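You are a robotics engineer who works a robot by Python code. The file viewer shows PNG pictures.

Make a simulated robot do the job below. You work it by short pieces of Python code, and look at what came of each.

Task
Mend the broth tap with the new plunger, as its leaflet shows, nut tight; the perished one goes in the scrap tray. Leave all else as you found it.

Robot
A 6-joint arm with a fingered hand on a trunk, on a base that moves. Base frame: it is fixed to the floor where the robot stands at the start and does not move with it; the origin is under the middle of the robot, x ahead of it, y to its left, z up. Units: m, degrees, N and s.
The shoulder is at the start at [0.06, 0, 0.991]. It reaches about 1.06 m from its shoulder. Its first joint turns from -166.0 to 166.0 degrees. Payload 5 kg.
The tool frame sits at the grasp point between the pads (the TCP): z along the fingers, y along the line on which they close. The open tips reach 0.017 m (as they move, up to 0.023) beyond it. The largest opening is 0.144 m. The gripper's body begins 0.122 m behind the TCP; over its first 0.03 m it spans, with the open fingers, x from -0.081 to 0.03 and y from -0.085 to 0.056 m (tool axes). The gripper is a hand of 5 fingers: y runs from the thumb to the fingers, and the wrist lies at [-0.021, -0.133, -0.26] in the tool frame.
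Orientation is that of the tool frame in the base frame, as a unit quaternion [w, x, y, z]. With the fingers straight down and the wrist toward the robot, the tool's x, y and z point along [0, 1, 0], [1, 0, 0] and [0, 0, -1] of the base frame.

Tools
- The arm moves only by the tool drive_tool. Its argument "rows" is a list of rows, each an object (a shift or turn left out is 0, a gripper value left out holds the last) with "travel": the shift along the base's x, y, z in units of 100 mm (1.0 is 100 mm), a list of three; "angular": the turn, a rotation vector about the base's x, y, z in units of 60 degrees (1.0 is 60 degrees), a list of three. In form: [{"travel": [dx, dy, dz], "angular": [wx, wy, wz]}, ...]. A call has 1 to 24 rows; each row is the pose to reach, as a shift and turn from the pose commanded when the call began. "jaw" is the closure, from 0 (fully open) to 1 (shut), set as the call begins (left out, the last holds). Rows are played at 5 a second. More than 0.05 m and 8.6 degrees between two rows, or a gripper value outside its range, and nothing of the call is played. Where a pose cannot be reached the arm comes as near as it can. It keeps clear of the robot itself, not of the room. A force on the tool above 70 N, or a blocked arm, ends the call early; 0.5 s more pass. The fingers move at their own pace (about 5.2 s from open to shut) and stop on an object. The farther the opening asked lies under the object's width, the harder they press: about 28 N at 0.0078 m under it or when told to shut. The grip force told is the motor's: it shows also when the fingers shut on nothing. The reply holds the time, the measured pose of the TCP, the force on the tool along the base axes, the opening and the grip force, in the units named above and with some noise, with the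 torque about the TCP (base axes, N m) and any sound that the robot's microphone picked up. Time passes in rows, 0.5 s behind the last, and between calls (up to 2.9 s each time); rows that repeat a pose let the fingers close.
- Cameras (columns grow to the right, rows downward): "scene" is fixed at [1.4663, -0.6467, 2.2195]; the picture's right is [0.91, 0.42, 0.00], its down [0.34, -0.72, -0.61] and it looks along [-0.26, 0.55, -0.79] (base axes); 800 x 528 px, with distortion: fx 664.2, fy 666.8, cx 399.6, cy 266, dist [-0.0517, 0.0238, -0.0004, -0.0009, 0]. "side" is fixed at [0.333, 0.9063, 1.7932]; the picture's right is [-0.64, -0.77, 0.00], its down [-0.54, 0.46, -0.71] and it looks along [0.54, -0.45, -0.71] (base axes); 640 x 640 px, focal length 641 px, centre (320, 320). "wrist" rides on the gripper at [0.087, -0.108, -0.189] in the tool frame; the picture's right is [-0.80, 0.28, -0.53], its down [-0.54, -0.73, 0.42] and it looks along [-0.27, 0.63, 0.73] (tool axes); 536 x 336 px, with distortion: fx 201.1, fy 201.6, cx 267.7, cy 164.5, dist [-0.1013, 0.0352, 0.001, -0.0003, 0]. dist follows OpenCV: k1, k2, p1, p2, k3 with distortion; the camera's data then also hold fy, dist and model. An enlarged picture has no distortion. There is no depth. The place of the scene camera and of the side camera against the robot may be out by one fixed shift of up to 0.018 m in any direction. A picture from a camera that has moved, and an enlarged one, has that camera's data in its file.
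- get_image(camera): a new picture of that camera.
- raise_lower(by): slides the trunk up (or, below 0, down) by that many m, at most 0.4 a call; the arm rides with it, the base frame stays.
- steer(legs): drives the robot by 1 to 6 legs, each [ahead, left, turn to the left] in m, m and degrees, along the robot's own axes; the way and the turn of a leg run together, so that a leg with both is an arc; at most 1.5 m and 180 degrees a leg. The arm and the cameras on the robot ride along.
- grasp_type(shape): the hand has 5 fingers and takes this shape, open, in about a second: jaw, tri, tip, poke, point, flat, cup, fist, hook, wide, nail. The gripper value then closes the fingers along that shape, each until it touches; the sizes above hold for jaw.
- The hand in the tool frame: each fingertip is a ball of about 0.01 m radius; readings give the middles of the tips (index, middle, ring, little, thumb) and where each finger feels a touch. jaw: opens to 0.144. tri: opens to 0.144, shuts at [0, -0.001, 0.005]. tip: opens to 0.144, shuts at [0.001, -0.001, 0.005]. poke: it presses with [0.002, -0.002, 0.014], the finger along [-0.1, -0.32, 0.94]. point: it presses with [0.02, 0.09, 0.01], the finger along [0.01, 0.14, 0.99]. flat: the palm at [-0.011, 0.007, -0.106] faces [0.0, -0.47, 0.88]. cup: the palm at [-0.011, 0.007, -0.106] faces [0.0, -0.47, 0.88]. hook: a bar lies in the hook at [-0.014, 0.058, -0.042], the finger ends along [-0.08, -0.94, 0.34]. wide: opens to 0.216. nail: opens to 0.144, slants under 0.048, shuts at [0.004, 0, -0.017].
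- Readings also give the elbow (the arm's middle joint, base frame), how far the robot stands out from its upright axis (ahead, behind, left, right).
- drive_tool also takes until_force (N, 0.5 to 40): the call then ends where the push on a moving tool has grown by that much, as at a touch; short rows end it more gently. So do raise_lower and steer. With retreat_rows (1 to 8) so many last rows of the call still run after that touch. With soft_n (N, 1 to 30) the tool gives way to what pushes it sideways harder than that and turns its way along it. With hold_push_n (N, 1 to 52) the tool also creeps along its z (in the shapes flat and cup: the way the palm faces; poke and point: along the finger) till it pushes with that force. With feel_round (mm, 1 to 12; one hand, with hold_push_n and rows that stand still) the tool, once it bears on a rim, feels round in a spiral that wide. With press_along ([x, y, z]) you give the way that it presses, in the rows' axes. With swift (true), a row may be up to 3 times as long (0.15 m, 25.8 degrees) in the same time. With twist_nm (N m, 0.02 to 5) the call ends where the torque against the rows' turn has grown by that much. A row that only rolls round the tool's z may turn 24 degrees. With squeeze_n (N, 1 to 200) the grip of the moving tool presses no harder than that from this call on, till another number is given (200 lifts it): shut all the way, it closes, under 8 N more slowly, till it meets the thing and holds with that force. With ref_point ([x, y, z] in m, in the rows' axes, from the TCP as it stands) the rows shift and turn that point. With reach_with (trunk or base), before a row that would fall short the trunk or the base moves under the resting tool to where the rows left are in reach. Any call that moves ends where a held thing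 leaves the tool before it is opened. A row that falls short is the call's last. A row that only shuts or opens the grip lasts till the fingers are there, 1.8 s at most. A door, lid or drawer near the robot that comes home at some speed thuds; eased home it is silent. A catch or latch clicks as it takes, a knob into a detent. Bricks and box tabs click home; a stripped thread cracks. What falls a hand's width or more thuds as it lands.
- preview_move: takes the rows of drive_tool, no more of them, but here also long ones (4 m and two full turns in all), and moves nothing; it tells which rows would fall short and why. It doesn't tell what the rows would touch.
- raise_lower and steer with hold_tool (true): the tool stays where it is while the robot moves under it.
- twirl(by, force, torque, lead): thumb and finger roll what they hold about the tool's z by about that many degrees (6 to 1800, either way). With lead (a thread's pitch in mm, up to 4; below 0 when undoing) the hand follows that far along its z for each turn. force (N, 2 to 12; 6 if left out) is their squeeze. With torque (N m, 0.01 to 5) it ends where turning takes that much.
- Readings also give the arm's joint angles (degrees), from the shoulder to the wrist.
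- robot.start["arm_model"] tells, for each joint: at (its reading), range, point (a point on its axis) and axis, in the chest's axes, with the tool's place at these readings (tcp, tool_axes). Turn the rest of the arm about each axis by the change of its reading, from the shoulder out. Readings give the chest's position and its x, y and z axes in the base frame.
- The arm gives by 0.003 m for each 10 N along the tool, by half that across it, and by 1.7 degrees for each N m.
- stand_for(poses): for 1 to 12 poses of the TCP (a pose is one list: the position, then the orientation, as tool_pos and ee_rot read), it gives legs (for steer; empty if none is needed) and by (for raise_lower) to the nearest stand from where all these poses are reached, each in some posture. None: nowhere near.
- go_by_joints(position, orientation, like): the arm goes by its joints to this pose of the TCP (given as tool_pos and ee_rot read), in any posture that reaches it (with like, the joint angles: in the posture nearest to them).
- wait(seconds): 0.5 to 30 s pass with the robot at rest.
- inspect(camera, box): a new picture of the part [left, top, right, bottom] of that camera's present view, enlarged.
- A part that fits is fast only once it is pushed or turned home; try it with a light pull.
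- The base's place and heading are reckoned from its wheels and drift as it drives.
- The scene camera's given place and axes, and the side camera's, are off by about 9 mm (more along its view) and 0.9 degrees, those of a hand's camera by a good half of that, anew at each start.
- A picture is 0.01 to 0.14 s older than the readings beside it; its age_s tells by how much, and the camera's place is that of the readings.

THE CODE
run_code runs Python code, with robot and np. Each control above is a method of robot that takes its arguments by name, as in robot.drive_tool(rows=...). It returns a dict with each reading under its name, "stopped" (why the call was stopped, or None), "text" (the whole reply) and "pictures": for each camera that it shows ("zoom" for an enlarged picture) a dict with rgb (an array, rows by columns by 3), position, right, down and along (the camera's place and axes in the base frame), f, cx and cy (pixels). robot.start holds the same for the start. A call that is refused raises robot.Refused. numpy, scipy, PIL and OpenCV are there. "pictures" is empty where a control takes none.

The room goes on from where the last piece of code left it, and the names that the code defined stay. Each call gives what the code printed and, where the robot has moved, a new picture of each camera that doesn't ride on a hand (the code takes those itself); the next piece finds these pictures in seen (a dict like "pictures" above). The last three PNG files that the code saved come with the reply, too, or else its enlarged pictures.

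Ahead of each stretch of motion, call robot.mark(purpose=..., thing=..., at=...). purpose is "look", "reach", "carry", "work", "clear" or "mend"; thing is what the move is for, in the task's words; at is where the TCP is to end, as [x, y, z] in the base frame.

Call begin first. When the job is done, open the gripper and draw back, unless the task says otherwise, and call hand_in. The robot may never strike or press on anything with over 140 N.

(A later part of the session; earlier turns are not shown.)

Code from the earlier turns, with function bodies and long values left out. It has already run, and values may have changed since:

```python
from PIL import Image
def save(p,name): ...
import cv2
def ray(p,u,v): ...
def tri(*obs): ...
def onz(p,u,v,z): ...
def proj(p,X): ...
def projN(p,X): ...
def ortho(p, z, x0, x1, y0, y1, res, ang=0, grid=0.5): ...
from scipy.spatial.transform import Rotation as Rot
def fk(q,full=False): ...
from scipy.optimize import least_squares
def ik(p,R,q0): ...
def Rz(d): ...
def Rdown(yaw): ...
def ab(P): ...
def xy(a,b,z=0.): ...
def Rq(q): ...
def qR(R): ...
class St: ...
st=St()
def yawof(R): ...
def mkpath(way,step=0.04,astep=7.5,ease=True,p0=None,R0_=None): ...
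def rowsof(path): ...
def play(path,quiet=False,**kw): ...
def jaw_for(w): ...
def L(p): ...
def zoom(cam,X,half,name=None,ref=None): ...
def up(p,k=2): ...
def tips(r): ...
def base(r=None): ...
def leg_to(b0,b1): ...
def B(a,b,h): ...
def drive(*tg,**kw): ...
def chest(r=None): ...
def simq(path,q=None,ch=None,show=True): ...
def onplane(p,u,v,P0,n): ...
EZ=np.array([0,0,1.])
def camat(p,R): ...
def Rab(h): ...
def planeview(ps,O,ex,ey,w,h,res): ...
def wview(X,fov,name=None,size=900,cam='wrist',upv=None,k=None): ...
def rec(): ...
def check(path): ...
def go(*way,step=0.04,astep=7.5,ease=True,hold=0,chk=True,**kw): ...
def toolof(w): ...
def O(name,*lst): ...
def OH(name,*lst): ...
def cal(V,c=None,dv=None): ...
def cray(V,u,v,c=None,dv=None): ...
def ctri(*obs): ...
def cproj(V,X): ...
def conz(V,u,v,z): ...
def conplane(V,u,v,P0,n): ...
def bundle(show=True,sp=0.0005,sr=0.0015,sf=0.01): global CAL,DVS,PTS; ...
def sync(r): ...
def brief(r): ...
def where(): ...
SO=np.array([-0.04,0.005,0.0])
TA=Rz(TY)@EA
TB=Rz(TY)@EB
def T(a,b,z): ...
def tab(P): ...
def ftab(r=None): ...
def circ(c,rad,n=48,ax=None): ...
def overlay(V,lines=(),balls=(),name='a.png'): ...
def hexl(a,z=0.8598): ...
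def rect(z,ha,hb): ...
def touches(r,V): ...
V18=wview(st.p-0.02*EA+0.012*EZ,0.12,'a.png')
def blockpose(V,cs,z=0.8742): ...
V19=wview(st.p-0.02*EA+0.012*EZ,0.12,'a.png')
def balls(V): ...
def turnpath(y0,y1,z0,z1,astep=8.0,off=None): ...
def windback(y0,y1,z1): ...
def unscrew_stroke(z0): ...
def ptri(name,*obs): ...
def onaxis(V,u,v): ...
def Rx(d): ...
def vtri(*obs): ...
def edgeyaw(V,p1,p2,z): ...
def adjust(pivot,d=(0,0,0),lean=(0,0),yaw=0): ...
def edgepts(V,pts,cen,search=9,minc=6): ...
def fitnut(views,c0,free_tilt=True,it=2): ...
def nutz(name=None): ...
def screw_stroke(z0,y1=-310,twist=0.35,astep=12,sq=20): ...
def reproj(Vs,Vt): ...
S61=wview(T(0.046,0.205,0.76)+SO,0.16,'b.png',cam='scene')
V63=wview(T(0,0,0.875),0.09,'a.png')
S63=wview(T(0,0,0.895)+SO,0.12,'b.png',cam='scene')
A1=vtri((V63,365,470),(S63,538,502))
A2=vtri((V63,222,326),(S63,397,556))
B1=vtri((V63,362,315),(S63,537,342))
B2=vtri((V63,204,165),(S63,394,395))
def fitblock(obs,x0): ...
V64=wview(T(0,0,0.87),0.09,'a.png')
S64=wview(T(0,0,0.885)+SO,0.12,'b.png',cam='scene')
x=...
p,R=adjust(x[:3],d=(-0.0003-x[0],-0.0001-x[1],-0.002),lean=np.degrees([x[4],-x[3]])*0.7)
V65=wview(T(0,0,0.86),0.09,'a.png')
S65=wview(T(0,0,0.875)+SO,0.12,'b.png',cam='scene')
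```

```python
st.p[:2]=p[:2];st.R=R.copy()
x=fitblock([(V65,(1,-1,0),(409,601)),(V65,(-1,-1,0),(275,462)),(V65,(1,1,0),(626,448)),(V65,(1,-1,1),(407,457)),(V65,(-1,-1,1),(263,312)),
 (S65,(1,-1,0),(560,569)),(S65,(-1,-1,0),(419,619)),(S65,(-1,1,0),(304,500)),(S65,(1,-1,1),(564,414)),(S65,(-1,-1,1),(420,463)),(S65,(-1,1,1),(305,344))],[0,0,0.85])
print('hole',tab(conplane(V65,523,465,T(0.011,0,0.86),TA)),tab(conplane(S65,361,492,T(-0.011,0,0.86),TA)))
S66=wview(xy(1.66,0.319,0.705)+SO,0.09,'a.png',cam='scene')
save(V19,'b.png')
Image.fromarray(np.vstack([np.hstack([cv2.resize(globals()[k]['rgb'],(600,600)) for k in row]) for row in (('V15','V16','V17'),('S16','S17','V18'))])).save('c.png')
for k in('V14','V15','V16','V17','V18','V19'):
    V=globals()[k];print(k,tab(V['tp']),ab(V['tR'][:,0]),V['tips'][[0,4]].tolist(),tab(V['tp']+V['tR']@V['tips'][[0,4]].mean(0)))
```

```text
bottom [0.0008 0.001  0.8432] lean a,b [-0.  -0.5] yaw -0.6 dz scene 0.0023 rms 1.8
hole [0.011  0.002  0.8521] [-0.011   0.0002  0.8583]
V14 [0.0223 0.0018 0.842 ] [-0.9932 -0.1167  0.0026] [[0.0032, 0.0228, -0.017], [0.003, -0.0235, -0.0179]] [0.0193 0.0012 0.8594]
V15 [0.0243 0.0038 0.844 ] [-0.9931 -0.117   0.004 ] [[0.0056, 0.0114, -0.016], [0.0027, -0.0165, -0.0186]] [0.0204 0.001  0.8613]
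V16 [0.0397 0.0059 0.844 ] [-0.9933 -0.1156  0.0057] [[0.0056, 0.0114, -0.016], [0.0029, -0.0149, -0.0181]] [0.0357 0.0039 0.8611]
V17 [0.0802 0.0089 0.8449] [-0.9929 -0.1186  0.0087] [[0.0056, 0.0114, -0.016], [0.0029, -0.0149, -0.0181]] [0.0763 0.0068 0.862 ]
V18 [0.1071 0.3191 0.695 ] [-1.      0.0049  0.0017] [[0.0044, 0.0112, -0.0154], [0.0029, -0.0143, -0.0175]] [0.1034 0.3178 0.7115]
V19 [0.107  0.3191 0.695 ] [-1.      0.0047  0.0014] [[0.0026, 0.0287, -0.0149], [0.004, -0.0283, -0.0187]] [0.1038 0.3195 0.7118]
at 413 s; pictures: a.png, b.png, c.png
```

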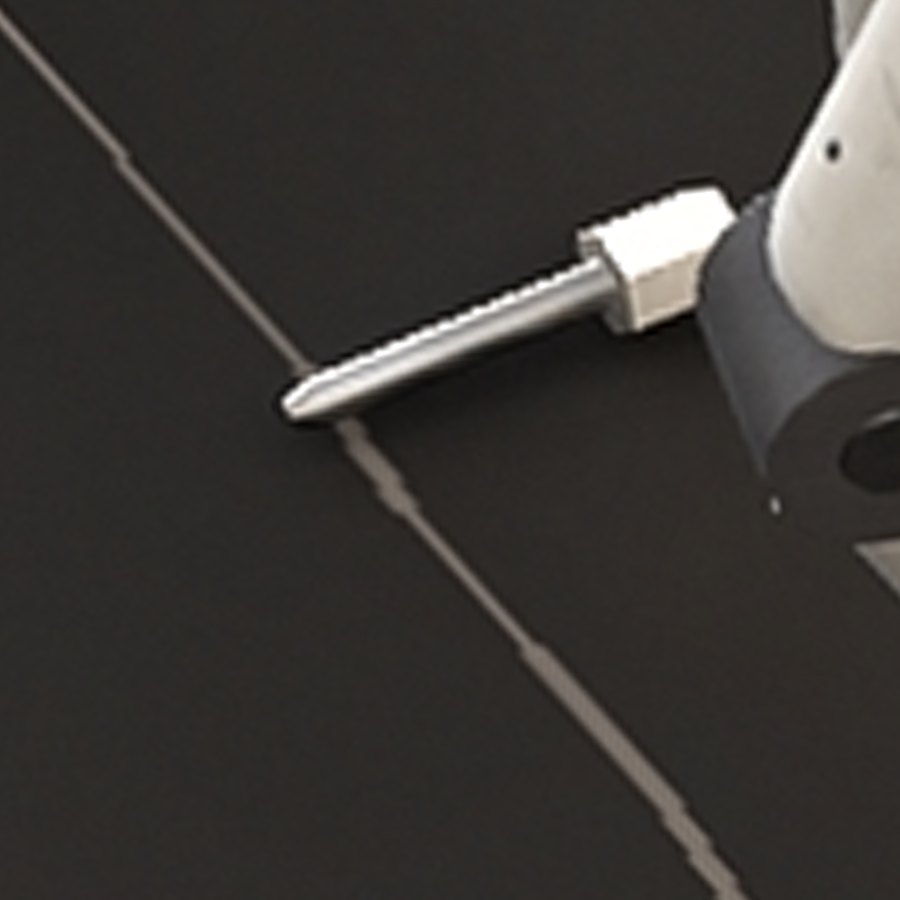

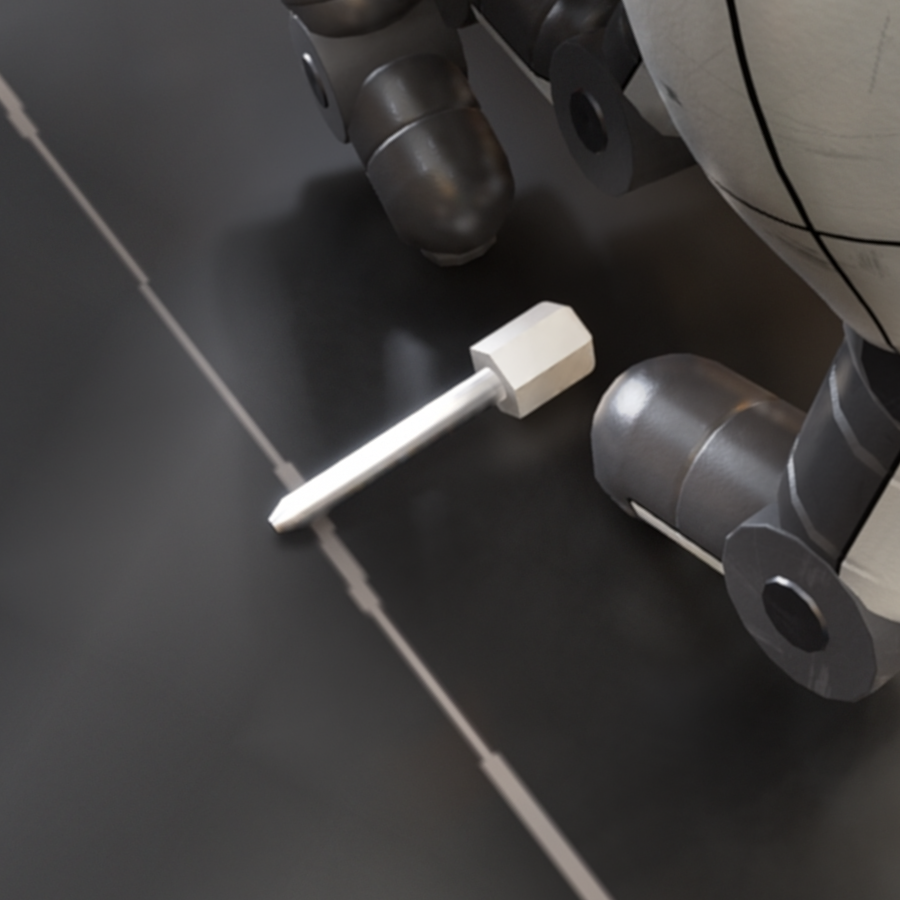

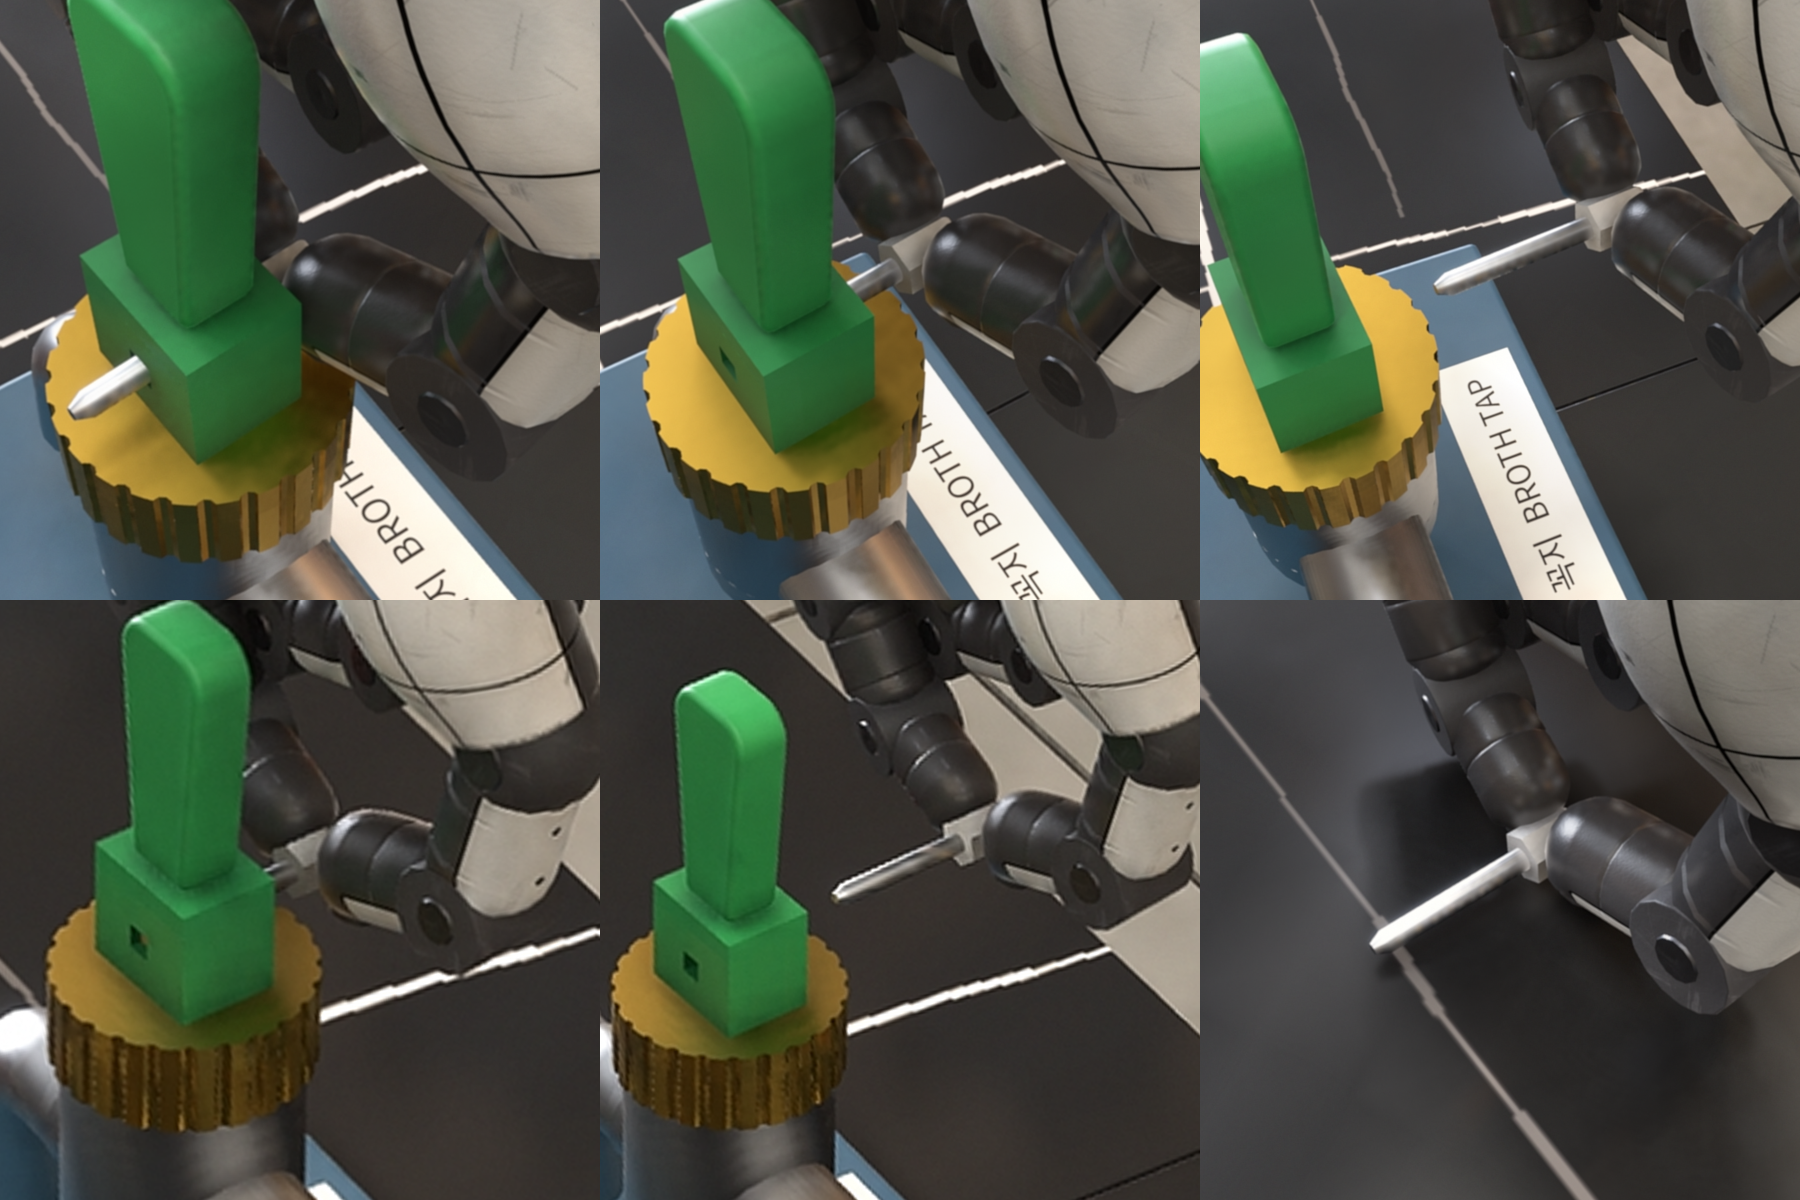

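```python
print('V19 cam',tab(V19['position']))
for z in (0.7005,0.7015):
    print('tip',z,tab(conz(V19,272,523,z)),tab(conz(S66,286,407,z)),tab(conz(S61,235,285,z)))
for z in (0.703,0.7045):
    print('junction',z,tab(conz(V19,495,382,z)),tab(conz(S66,607,281,z)),tab(conz(S61,405,215,z)))
    print('end',z,tab(conz(V19,570,337,z+0.001)),tab(conz(S61,468,191,z+0.001)))
print(V19['f'],V19['tips'][[0,4]])
Vp=dict(V19);im=cv2.resize(V19['rgb'][230:530,400:700],(900,900),interpolation=cv2.INTER_CUBIC);Image.fromarray(im).save('a.png')
im=cv2.resize(V18['rgb'][220:520,380:680],(900,900),interpolation=cv2.INTER_CUBIC);Image.fromarray(im).save('b.png')
```

```text
V19 cam [0.0155 0.2164 0.8848]
tip 0.7005 [0.0562 0.3183 0.7005] [0.0564 0.3177 0.7005] [0.0564 0.3174 0.7005]
tip 0.7015 [0.0559 0.3177 0.7015] [0.0558 0.3166 0.7015] [0.0558 0.3162 0.7015]
junction 0.703 [0.0938 0.3192 0.703 ] [0.0934 0.3183 0.703 ] [0.0934 0.3184 0.703 ]
end 0.703 [0.107  0.3191 0.704 ] [0.1069 0.3182 0.704 ]
junction 0.7045 [0.0931 0.3183 0.7045] [0.0924 0.3165 0.7045] [0.0924 0.3167 0.7045]
end 0.7045 [0.1061 0.3182 0.7055] [0.1059 0.3164 0.7055]
1627.695673370503 [[ 0.0026  0.0287 -0.0149]
 [ 0.004  -0.0283 -0.0187]]
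at 413 s; pictures: a.png, b.png
```

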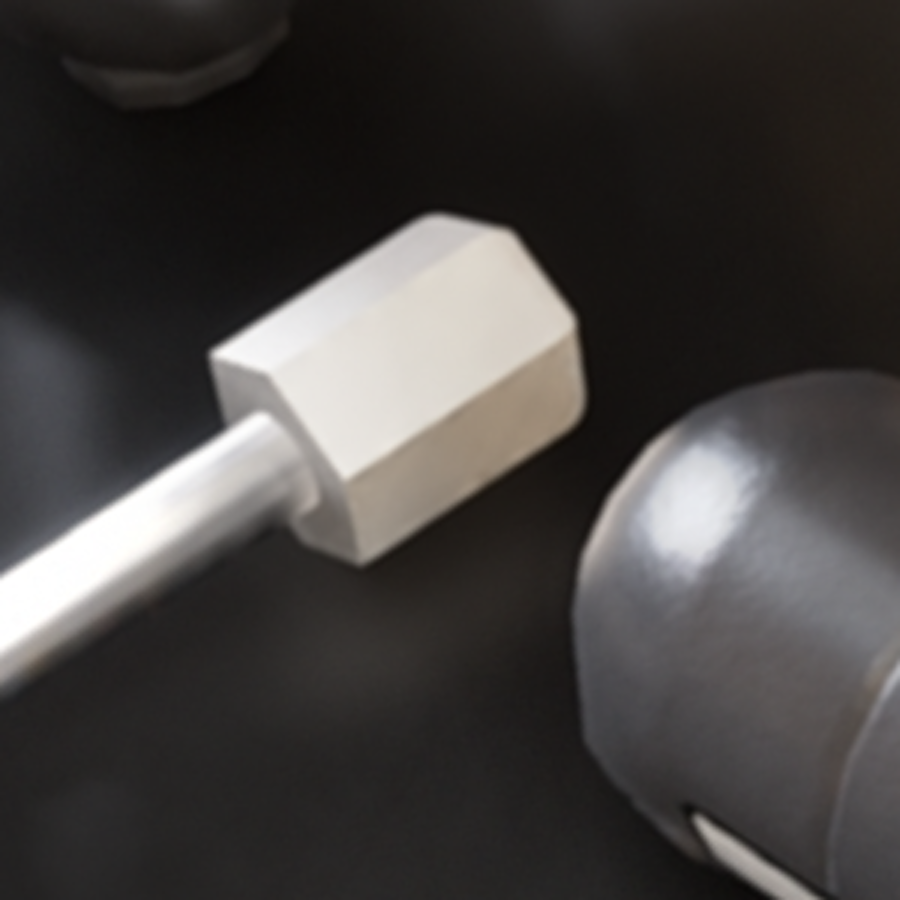

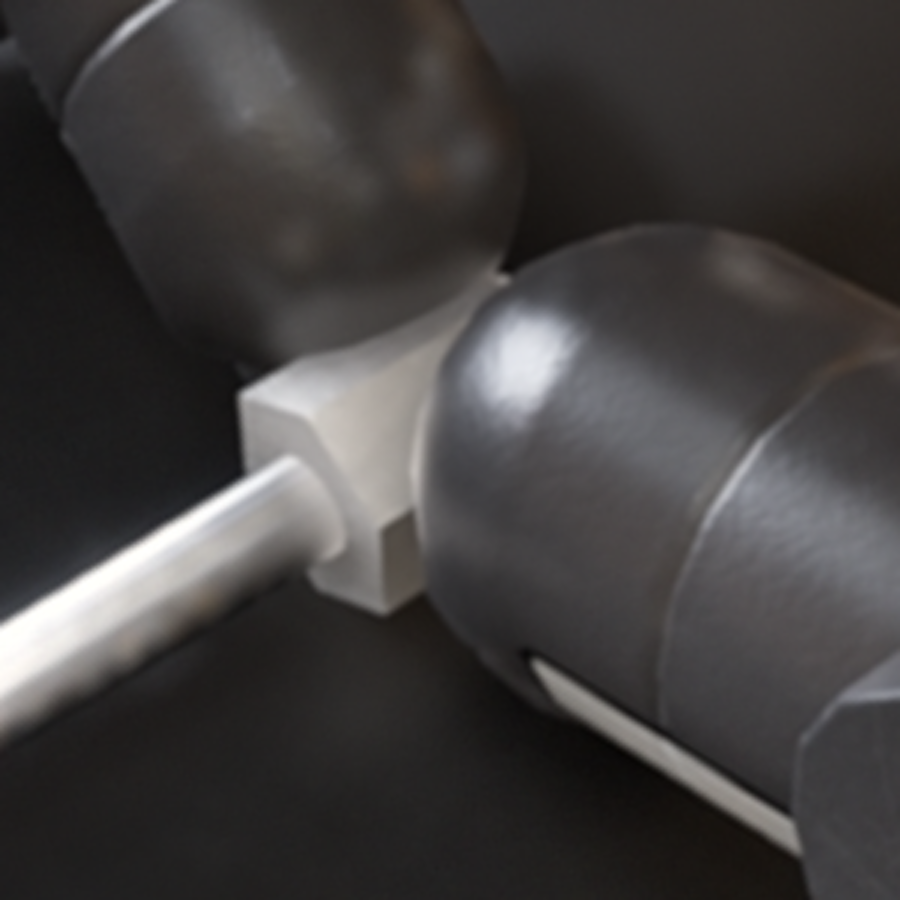

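```python
Rp=Rab(-270)
PINP=T(0.1018,0.3178,0.7115)-Rp@np.array([0.0036,-0.0008,-0.0165])
p=st.p.copy()
way=[(p+0.0015*TA+0.055*EZ,None),(T(0.02,0.10,0.955),Rab(-235)),(T(0.07,0.26,0.87),Rp),(PINP+0.07*EZ,Rp),(PINP+0.022*EZ,Rp)]
path=mkpath(way,step=0.03,p0=p+0.0015*TA)
print(check(path));simq(path)
assert check(path)[0]
robot.mark(purpose='clear',thing='handle',at=L(way[0][0]))
r=go((p+0.0005*EZ,None),hold=1,jaw=jaw_for(0.025),chk=False)
ftab()
V67=wview(T(0,0,0.885),0.12,'a.png');S67=wview(T(0,0,0.885)+SO,0.12,'b.png',cam='scene')
```

```text
(True, 'every row is in reach')
[[ -2.  -3.   0. 115. -13.  31.  -1.   0.]
 [ -2.  -5.   0. 111. -20.  39.   5.   0.]
 [ -4.  -3.   0. 109. -42.  51.  35.   0.]
 [ -4.  -1.   0. 106. -51.  61.  47.   0.]
 [ -0.   3.   0. 104. -58.  70.  59.   0.]
 [  7.   8.   0. 105. -61.  73.  70.   0.]
 [ 12.  12.   0. 104. -62.  73.  76.   0.]
 [ 17.  15.   0. 111. -63.  60.  85.   0.]
 [ 19.  22.   0. 114. -67.  52.  96.   0.]]
t 415.1 stop None ab [1.5859 0.0036 0.8958] yaw -182.6 z [-0.065  0.01  -0.998] F [0.2 0.1 0.1] T [-0.03 -0.02  0.01] w 0.0252 g 0.1 q [-1.6, -1.6, 0.0, 116.0, -12.5, 29.0, -0.7]
tcp [-0.0013  0.0046  0.8962] index [-0.0234  0.0016  0.9138] thumb [ 0.0236 -0.0009  0.9132] tool [0.0047, 0.0229, -0.0162] [-0.0124, -0.0057, -0.0671] [0.0033, -0.0241, -0.0186]
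at 415 s; pictures: scene, side, a.png, b.png
```

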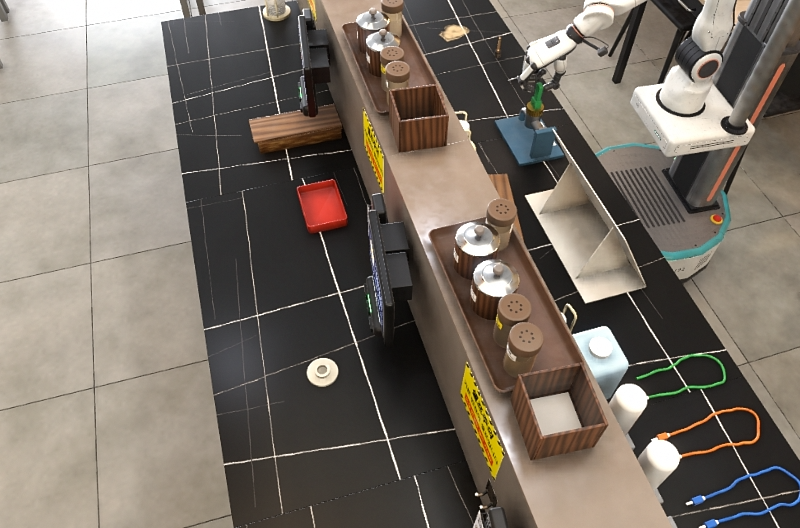

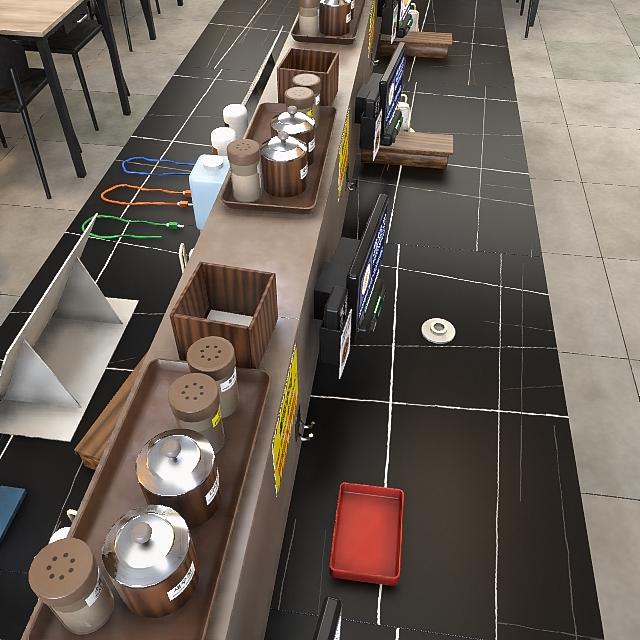

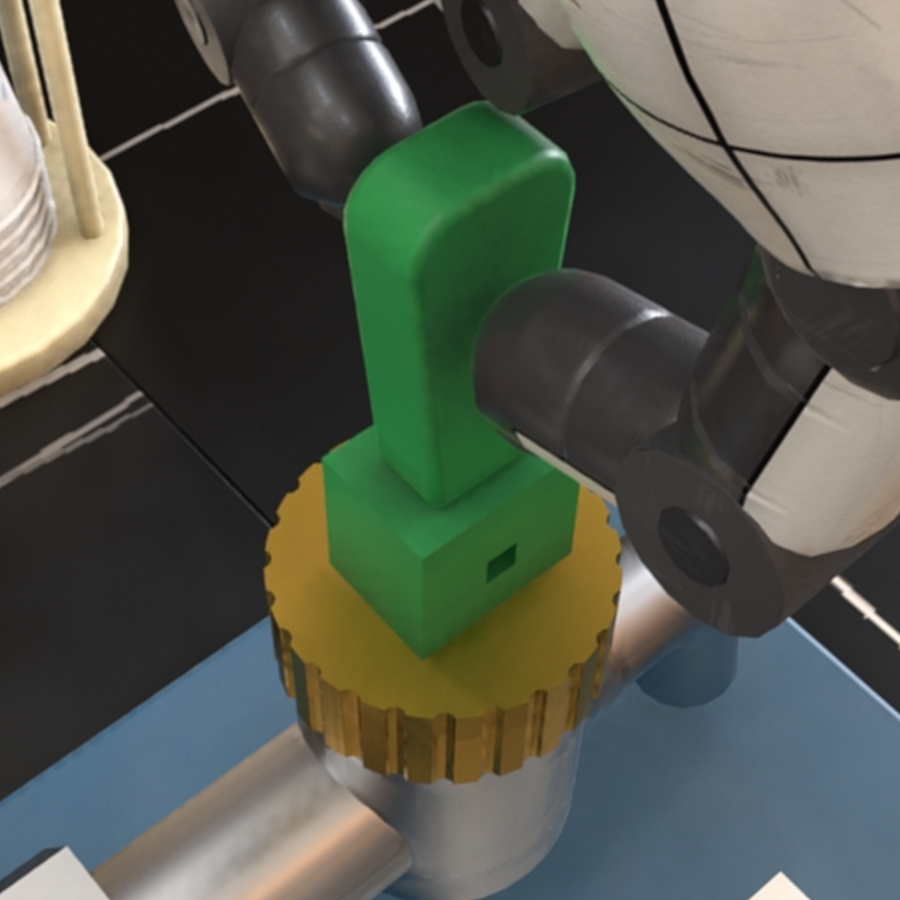

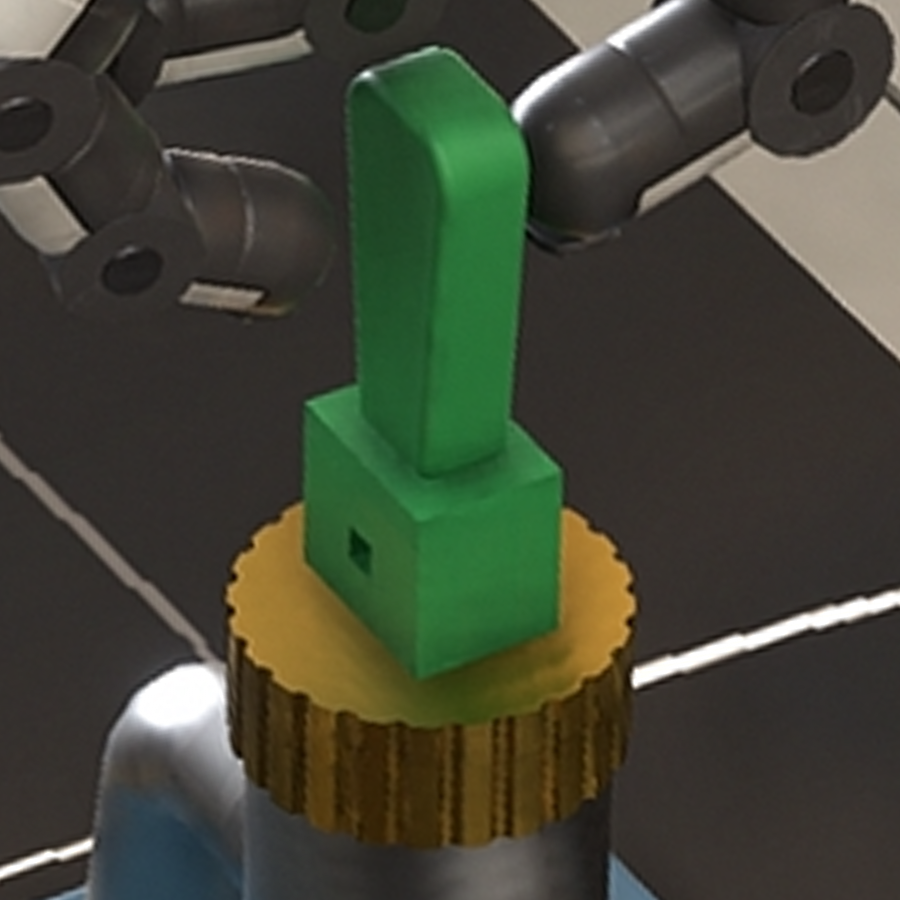

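```python
robot.mark(purpose='reach',thing='pin',at=L(PINP))
r=go(*way,step=0.03)
where();ftab()
V68=wview(T(0.085,0.318,0.705),0.09,'a.png');S68=wview(T(0.085,0.318,0.71)+SO,0.10,'b.png',cam='scene')
```

```text
t 420.5 stop None ab [1.6787 0.3211 0.7179] yaw -269.5 z [-0.002  0.007 -1.   ] F [0.1 1.2 0. ] T [ 0.   -0.01 -0.03] w 0.0252 g 0.1 q [19.0, 21.8, 0.0, 113.4, -67.8, 51.6, 95.9]
true ab [1.6779 0.322  0.7174] cmd [1.6793 0.3204 0.717 ] err mm [-1.4  1.7  0.4] rot err [ 0.33 -0.02  0.35]
tcp [0.1041 0.3202 0.7174] index [0.1002 0.3431 0.7337] thumb [0.1    0.2961 0.7358] tool [0.0047, 0.0229, -0.0162] [-0.0124, -0.0057, -0.0671] [0.0033, -0.0241, -0.0186]
at 421 s; pictures: scene, side, a.png, b.png
```

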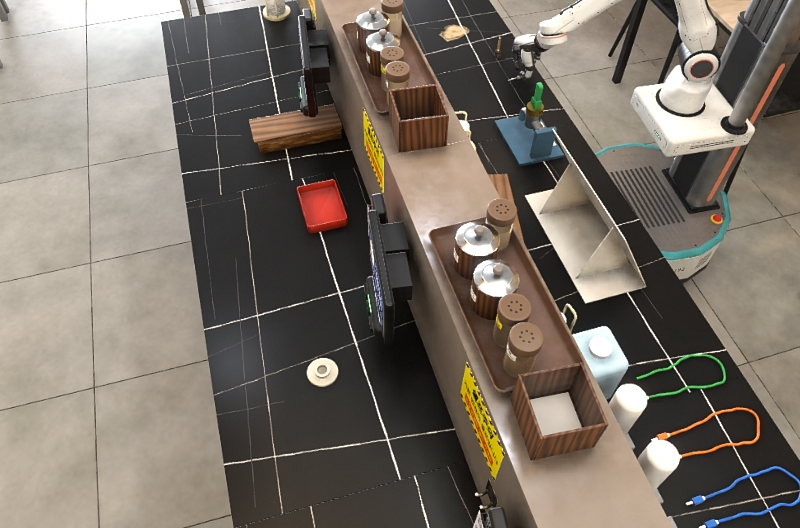

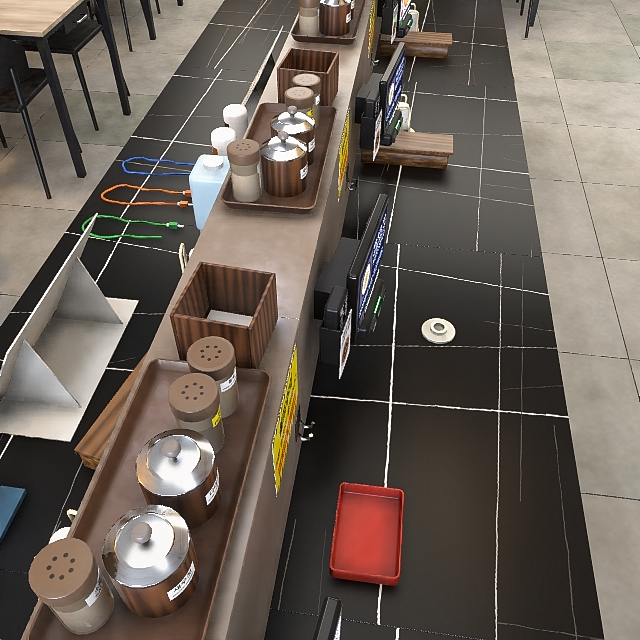

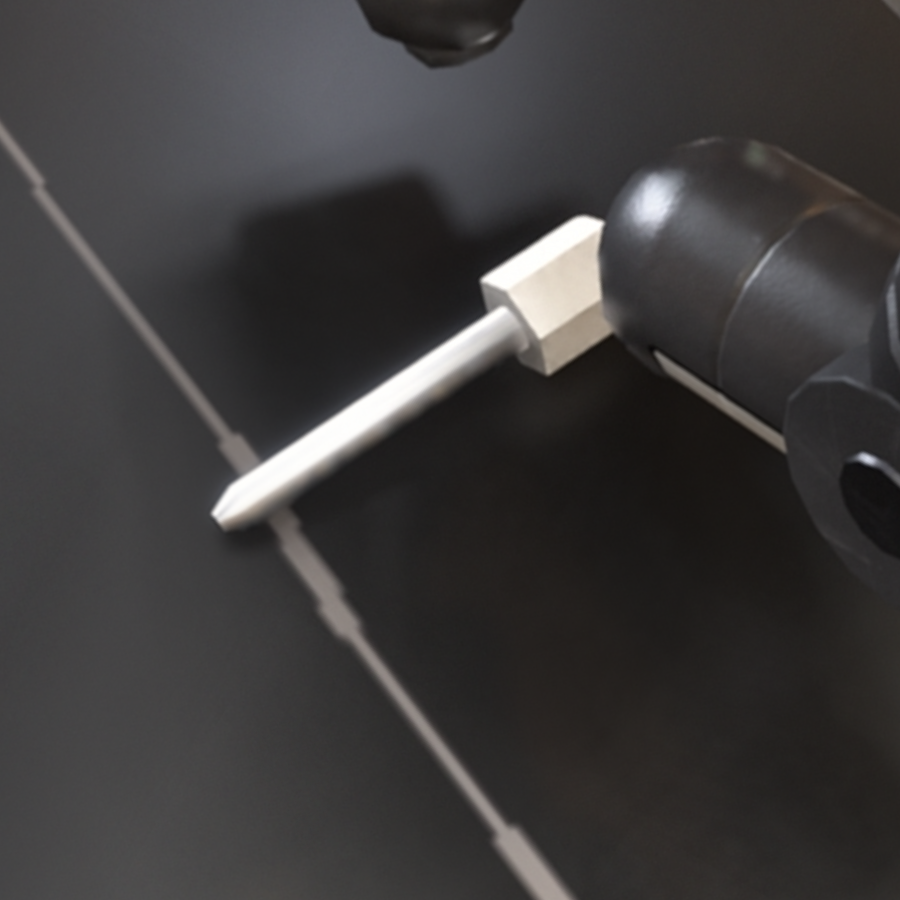

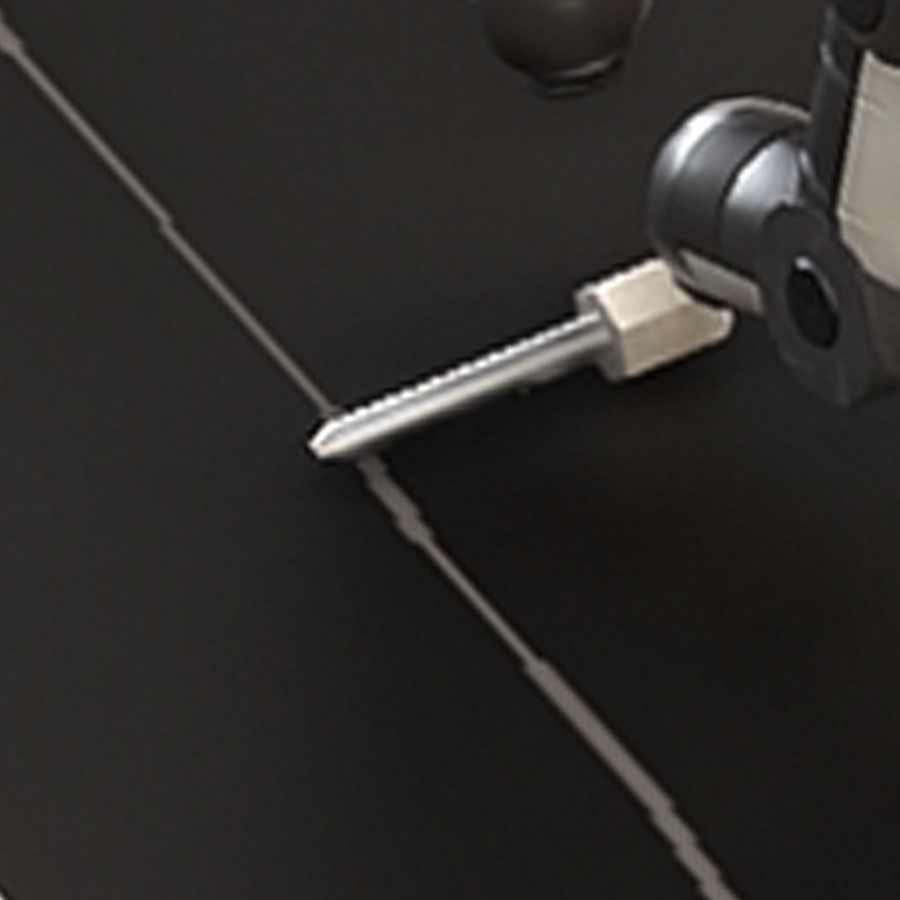

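```python
tp_=tab(conz(V68,215,520,0.701));jn=tab(conz(V68,510,327,0.7038));print(tp_,jn)
pc=T(jn[0]+0.0085,jn[1]+0.0002,0.7115)
p_true,_=where()
PINP=pc-Rp@np.array([0.0038,-0.001,-0.0165])
print('target',tab(PINP))
corr=(st.p-p_true)*np.array([1,1,0])*0.7
tgt=PINP+corr
r=go((tgt+0.008*EZ,Rp),(tgt-0.004*EZ,Rp),step=0.003,ease=False,until_force=2.5)
st.p[:2]=tgt[:2];st.R=Rp.copy()
where();ftab()
V69=wview(T(0.09,0.318,0.705),0.09,'a.png')
print(tab(conz(V69,450,450,0.704)))
```

```text
[0.0565 0.3182 0.701 ] [0.0936 0.3191 0.7038]
true ab [1.6779 0.322  0.7174] cmd [1.6793 0.3204 0.717 ] err mm [-1.4  1.7  0.4] rot err [ 0.33 -0.02  0.35]
target [0.1059 0.3202 0.695 ]
t 423.1 stop stopped in row 9: the force on the tool changed by as much as was asked; the commanded pose now lies on the row's line, as far along as the tool got ab [1.6798 0.3198 0.6934] yaw -269.5 z [-0.002  0.007 -1.   ] F [-0.4  0.3  1. ] T [ 0.04  0.   -0.01] w 0.0253 g 0.1 q [19.1, 24.1, 0.0, 114.1, -69.9, 49.5, 100.1]
    {'touch': [[0.0089, 0.0174, -0.0053], None, None, None, None], 'stopped in row 9': "the force on the tool changed by as much as was asked; the commanded pose now lies on the row's line, as far along as the tool got"}
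true ab [1.6797 0.3213 0.694 ] cmd [1.6807 0.3209 0.6934] err mm [-1.   0.4  0.7] rot err [ 0.28 -0.01  0.48]
tcp [0.1059 0.3193 0.694 ] index [0.1019 0.3423 0.7104] thumb [0.1018 0.2953 0.7125] tool [0.0047, 0.0229, -0.0162] [-0.0124, -0.0057, -0.0671] [0.0033, -0.0241, -0.0186]
[0.0845 0.3105 0.704 ]
at 423 s; pictures: scene, side, a.png
```

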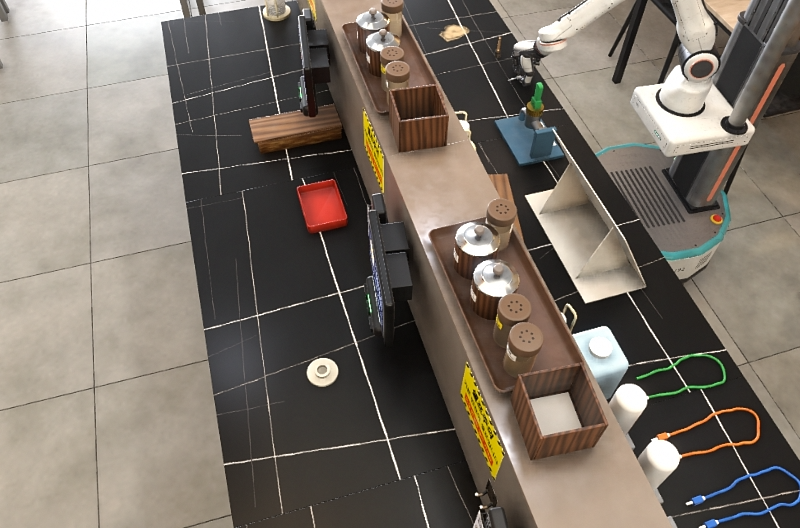

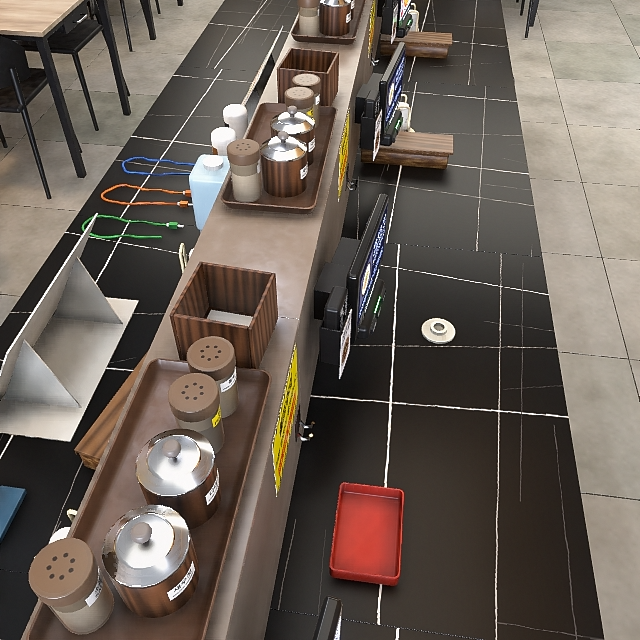

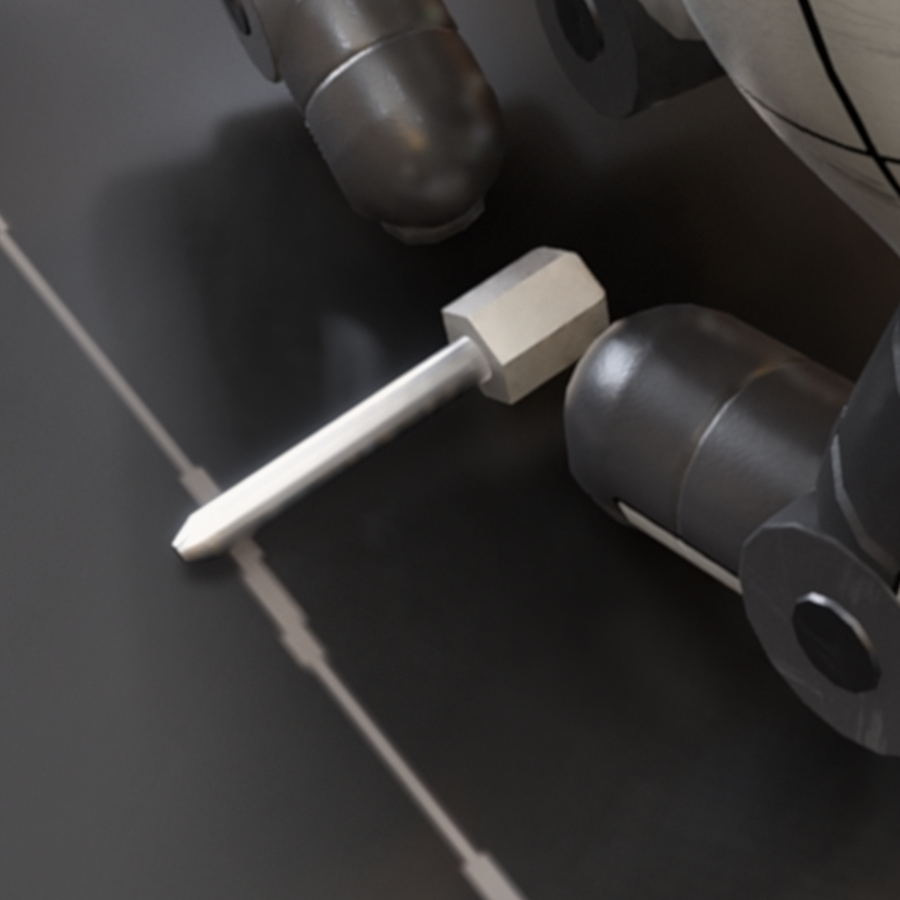

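```python
pb=st.p.copy()
r=play([(st.p,st.R)]*4,jaw=1.0,squeeze_n=6,hold_push_n=2.5)
st.p[:2]=pb[:2];st.R=Rp.copy()
where();ftab()
V70=wview(T(0.09,0.318,0.705),0.09,'a.png');S70=wview(T(0.085,0.318,0.71)+SO,0.10,'b.png',cam='scene')
```

```text
t 425.6 stop None ab [1.6797 0.3206 0.6909] yaw -269.5 z [-0.002  0.007 -1.   ] F [0.2 0.5 2.7] T [0.   0.04 0.  ] w 0.0059 g 6.4 q [19.1, 24.3, 0.0, 114.0, -70.0, 49.4, 100.3]
    {'mean force': [-0.42, 0.1, 2.27], 'touch': [[0.0063, 0.0039, -0.0123], None, None, None, [0.0034, -0.007, -0.0148]]}
true ab [1.6782 0.3209 0.6912] cmd [1.6807 0.3209 0.6909] err mm [-2.5 -0.   0.3] rot err [0.23 0.11 0.43]
tcp [0.1044 0.319  0.6912] index [0.0995 0.3299 0.7076] thumb [0.1005 0.3026 0.7087] tool [0.0053, 0.0108, -0.0164] [-0.0122, -0.0026, -0.083] [0.0034, -0.0165, -0.0176]
at 426 s; pictures: scene, side, a.png, b.png
```

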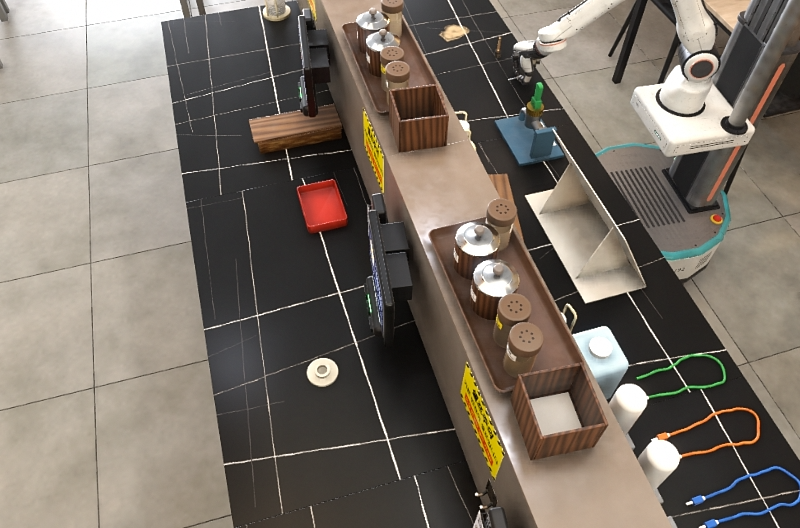

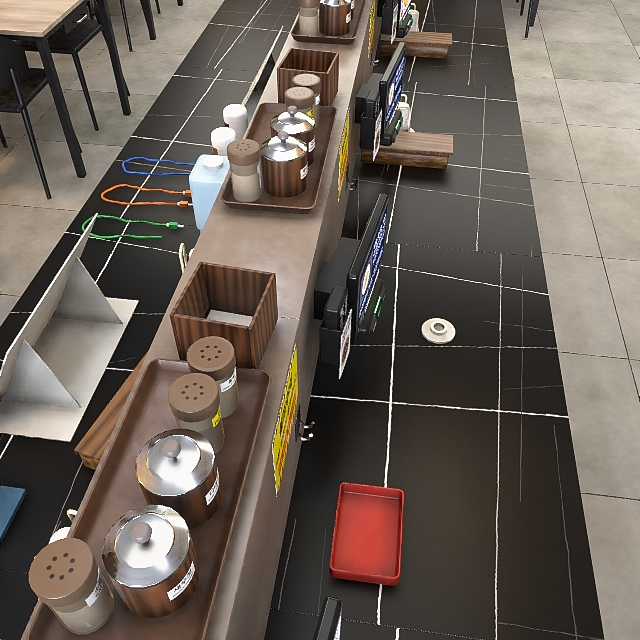

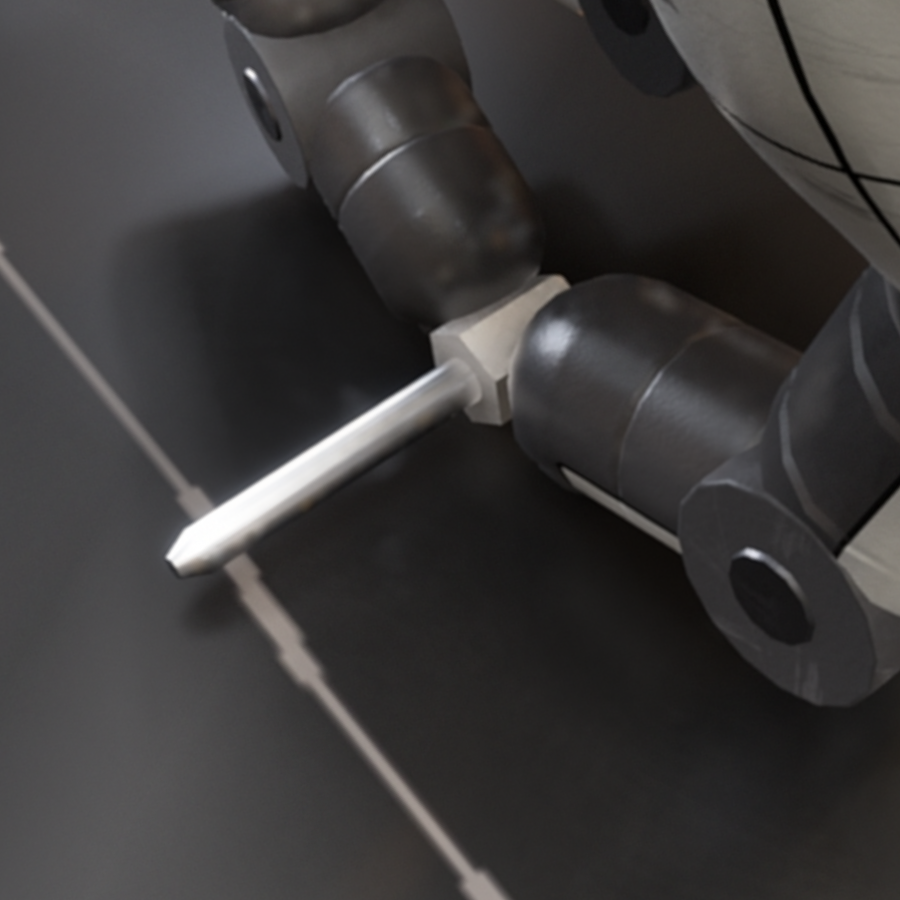

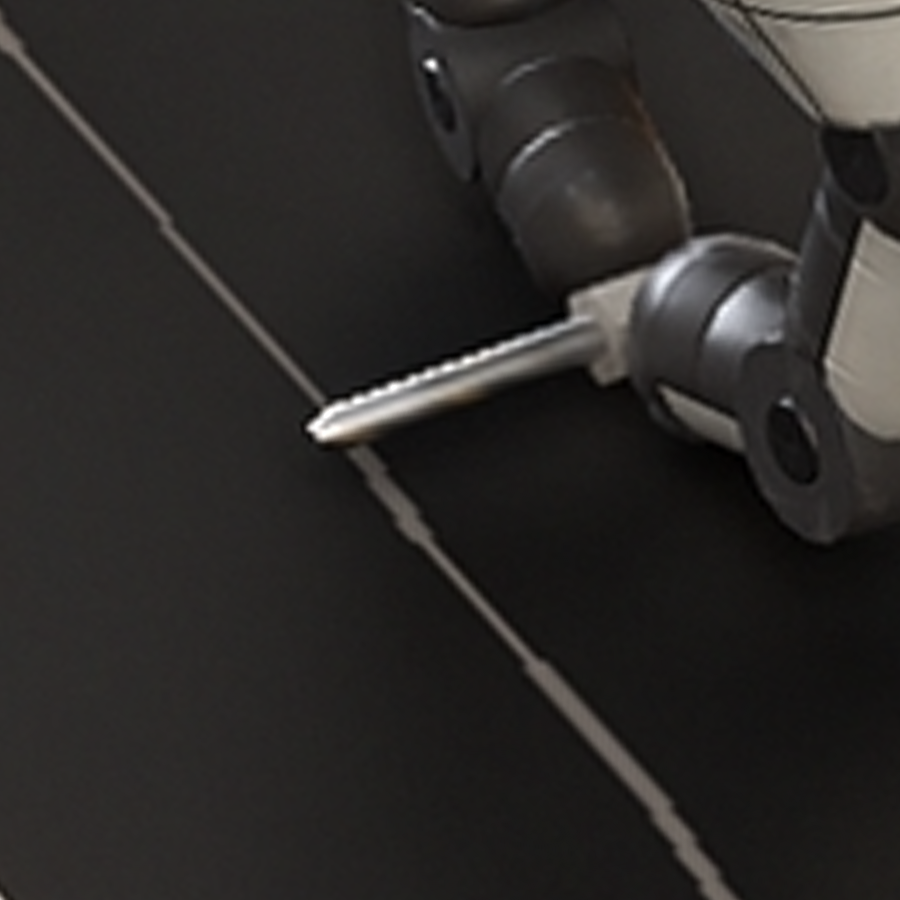

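```python
tip=ptri('tip',(V70,171,567),(S70,311,431));jn=ptri('junction',(V70,463,381),(S70,591,336))
d=tab(jn)-tab(tip);print('yaw',np.degrees(np.arctan2(d[1],d[0])).round(1),'tip-up',np.degrees(np.arctan2(-d[2],d[0])).round(1),np.linalg.norm(d))
tipT=V70['tR'].T@(tip-V70['tp']);print('tool tip',tipT,'junction',V70['tR'].T@(jn-V70['tp']))
Ri=Rab(-271.5)
PI0=T(0.025,0,0.8585)-Ri@tipT
robot.mark(purpose='carry',thing='pin',at=L(T(0.024,0.003,0.845)))
p=st.p.copy()
r=go((p+0.024*EZ,None),step=0.008,ease=False)
print(r['fingertips'][0],r['fingertips'][4])
assert r['width']>0.003 and not r['stopped']
r=go((p+0.07*EZ-0.015*TB,None),(PI0+0.022*TA+0.13*TB,Ri),(PI0+0.015*TA+0.02*TB,Ri),(PI0,Ri),step=0.028,squeeze_n=10,jaw=1.0)
where();ftab()
V71=wview(T(0.03,0,0.86),0.11,'a.png',size=1100);S71=wview(T(0.03,0,0.86)+SO,0.12,'b.png',cam='scene',size=1100)
```

```text
tip [0.0537 0.3134 0.7063] [0.0002, 0.0002]
junction [0.0911 0.3168 0.7041] [0.0002, 0.0002]
yaw 5.2 tip-up 3.4 0.03760798906051506
tool tip [ 0.0505 -0.0072 -0.0151] junction [ 0.0132 -0.0026 -0.0129]
t 426.6 stop None ab [1.6809 0.3218 0.716 ] yaw -269.5 z [-0.002  0.007 -1.   ] F [ 1.5  0.6 -0.5] T [-0.01  0.01  0.02] w 0.0054 g 6.0 q [19.1, 21.7, 0.0, 113.8, -68.0, 51.3, 96.3]
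    {'touch': [[0.0056, 0.0023, -0.0144], None, None, None, [0.0043, -0.007, -0.0152]]}
[0.0053, 0.0108, -0.0164] [0.0034, -0.0165, -0.0176]
t 430.8 stop None ab [1.6621 0.0045 0.8435] yaw -271.4 z [-0.006  0.    -1.   ] F [-0.6  0.4  0.5] T [-0.01  0.01 -0.01] w 0.0048 g 9.9 q [-18.4, 12.9, 0.0, 105.2, -63.6, 93.0, 93.6]
    {'touch': [[0.0054, 0.0023, -0.0132], None, None, None, [0.0032, -0.0084, -0.0145]]}
true ab [1.6596 0.0065 0.8431] cmd [1.6623 0.0048 0.8434] err mm [-2.7  1.6 -0.3] rot err [0.09 0.09 0.26]
tcp [0.0732 0.0056 0.8431] index [0.069  0.0157 0.859 ] thumb [ 0.0688 -0.0107  0.8607] tool [0.0049, 0.0099, -0.0159] [-0.0122, -0.0026, -0.083] [0.0034, -0.0165, -0.0176]
at 431 s; pictures: scene, side, a.png, b.png
```

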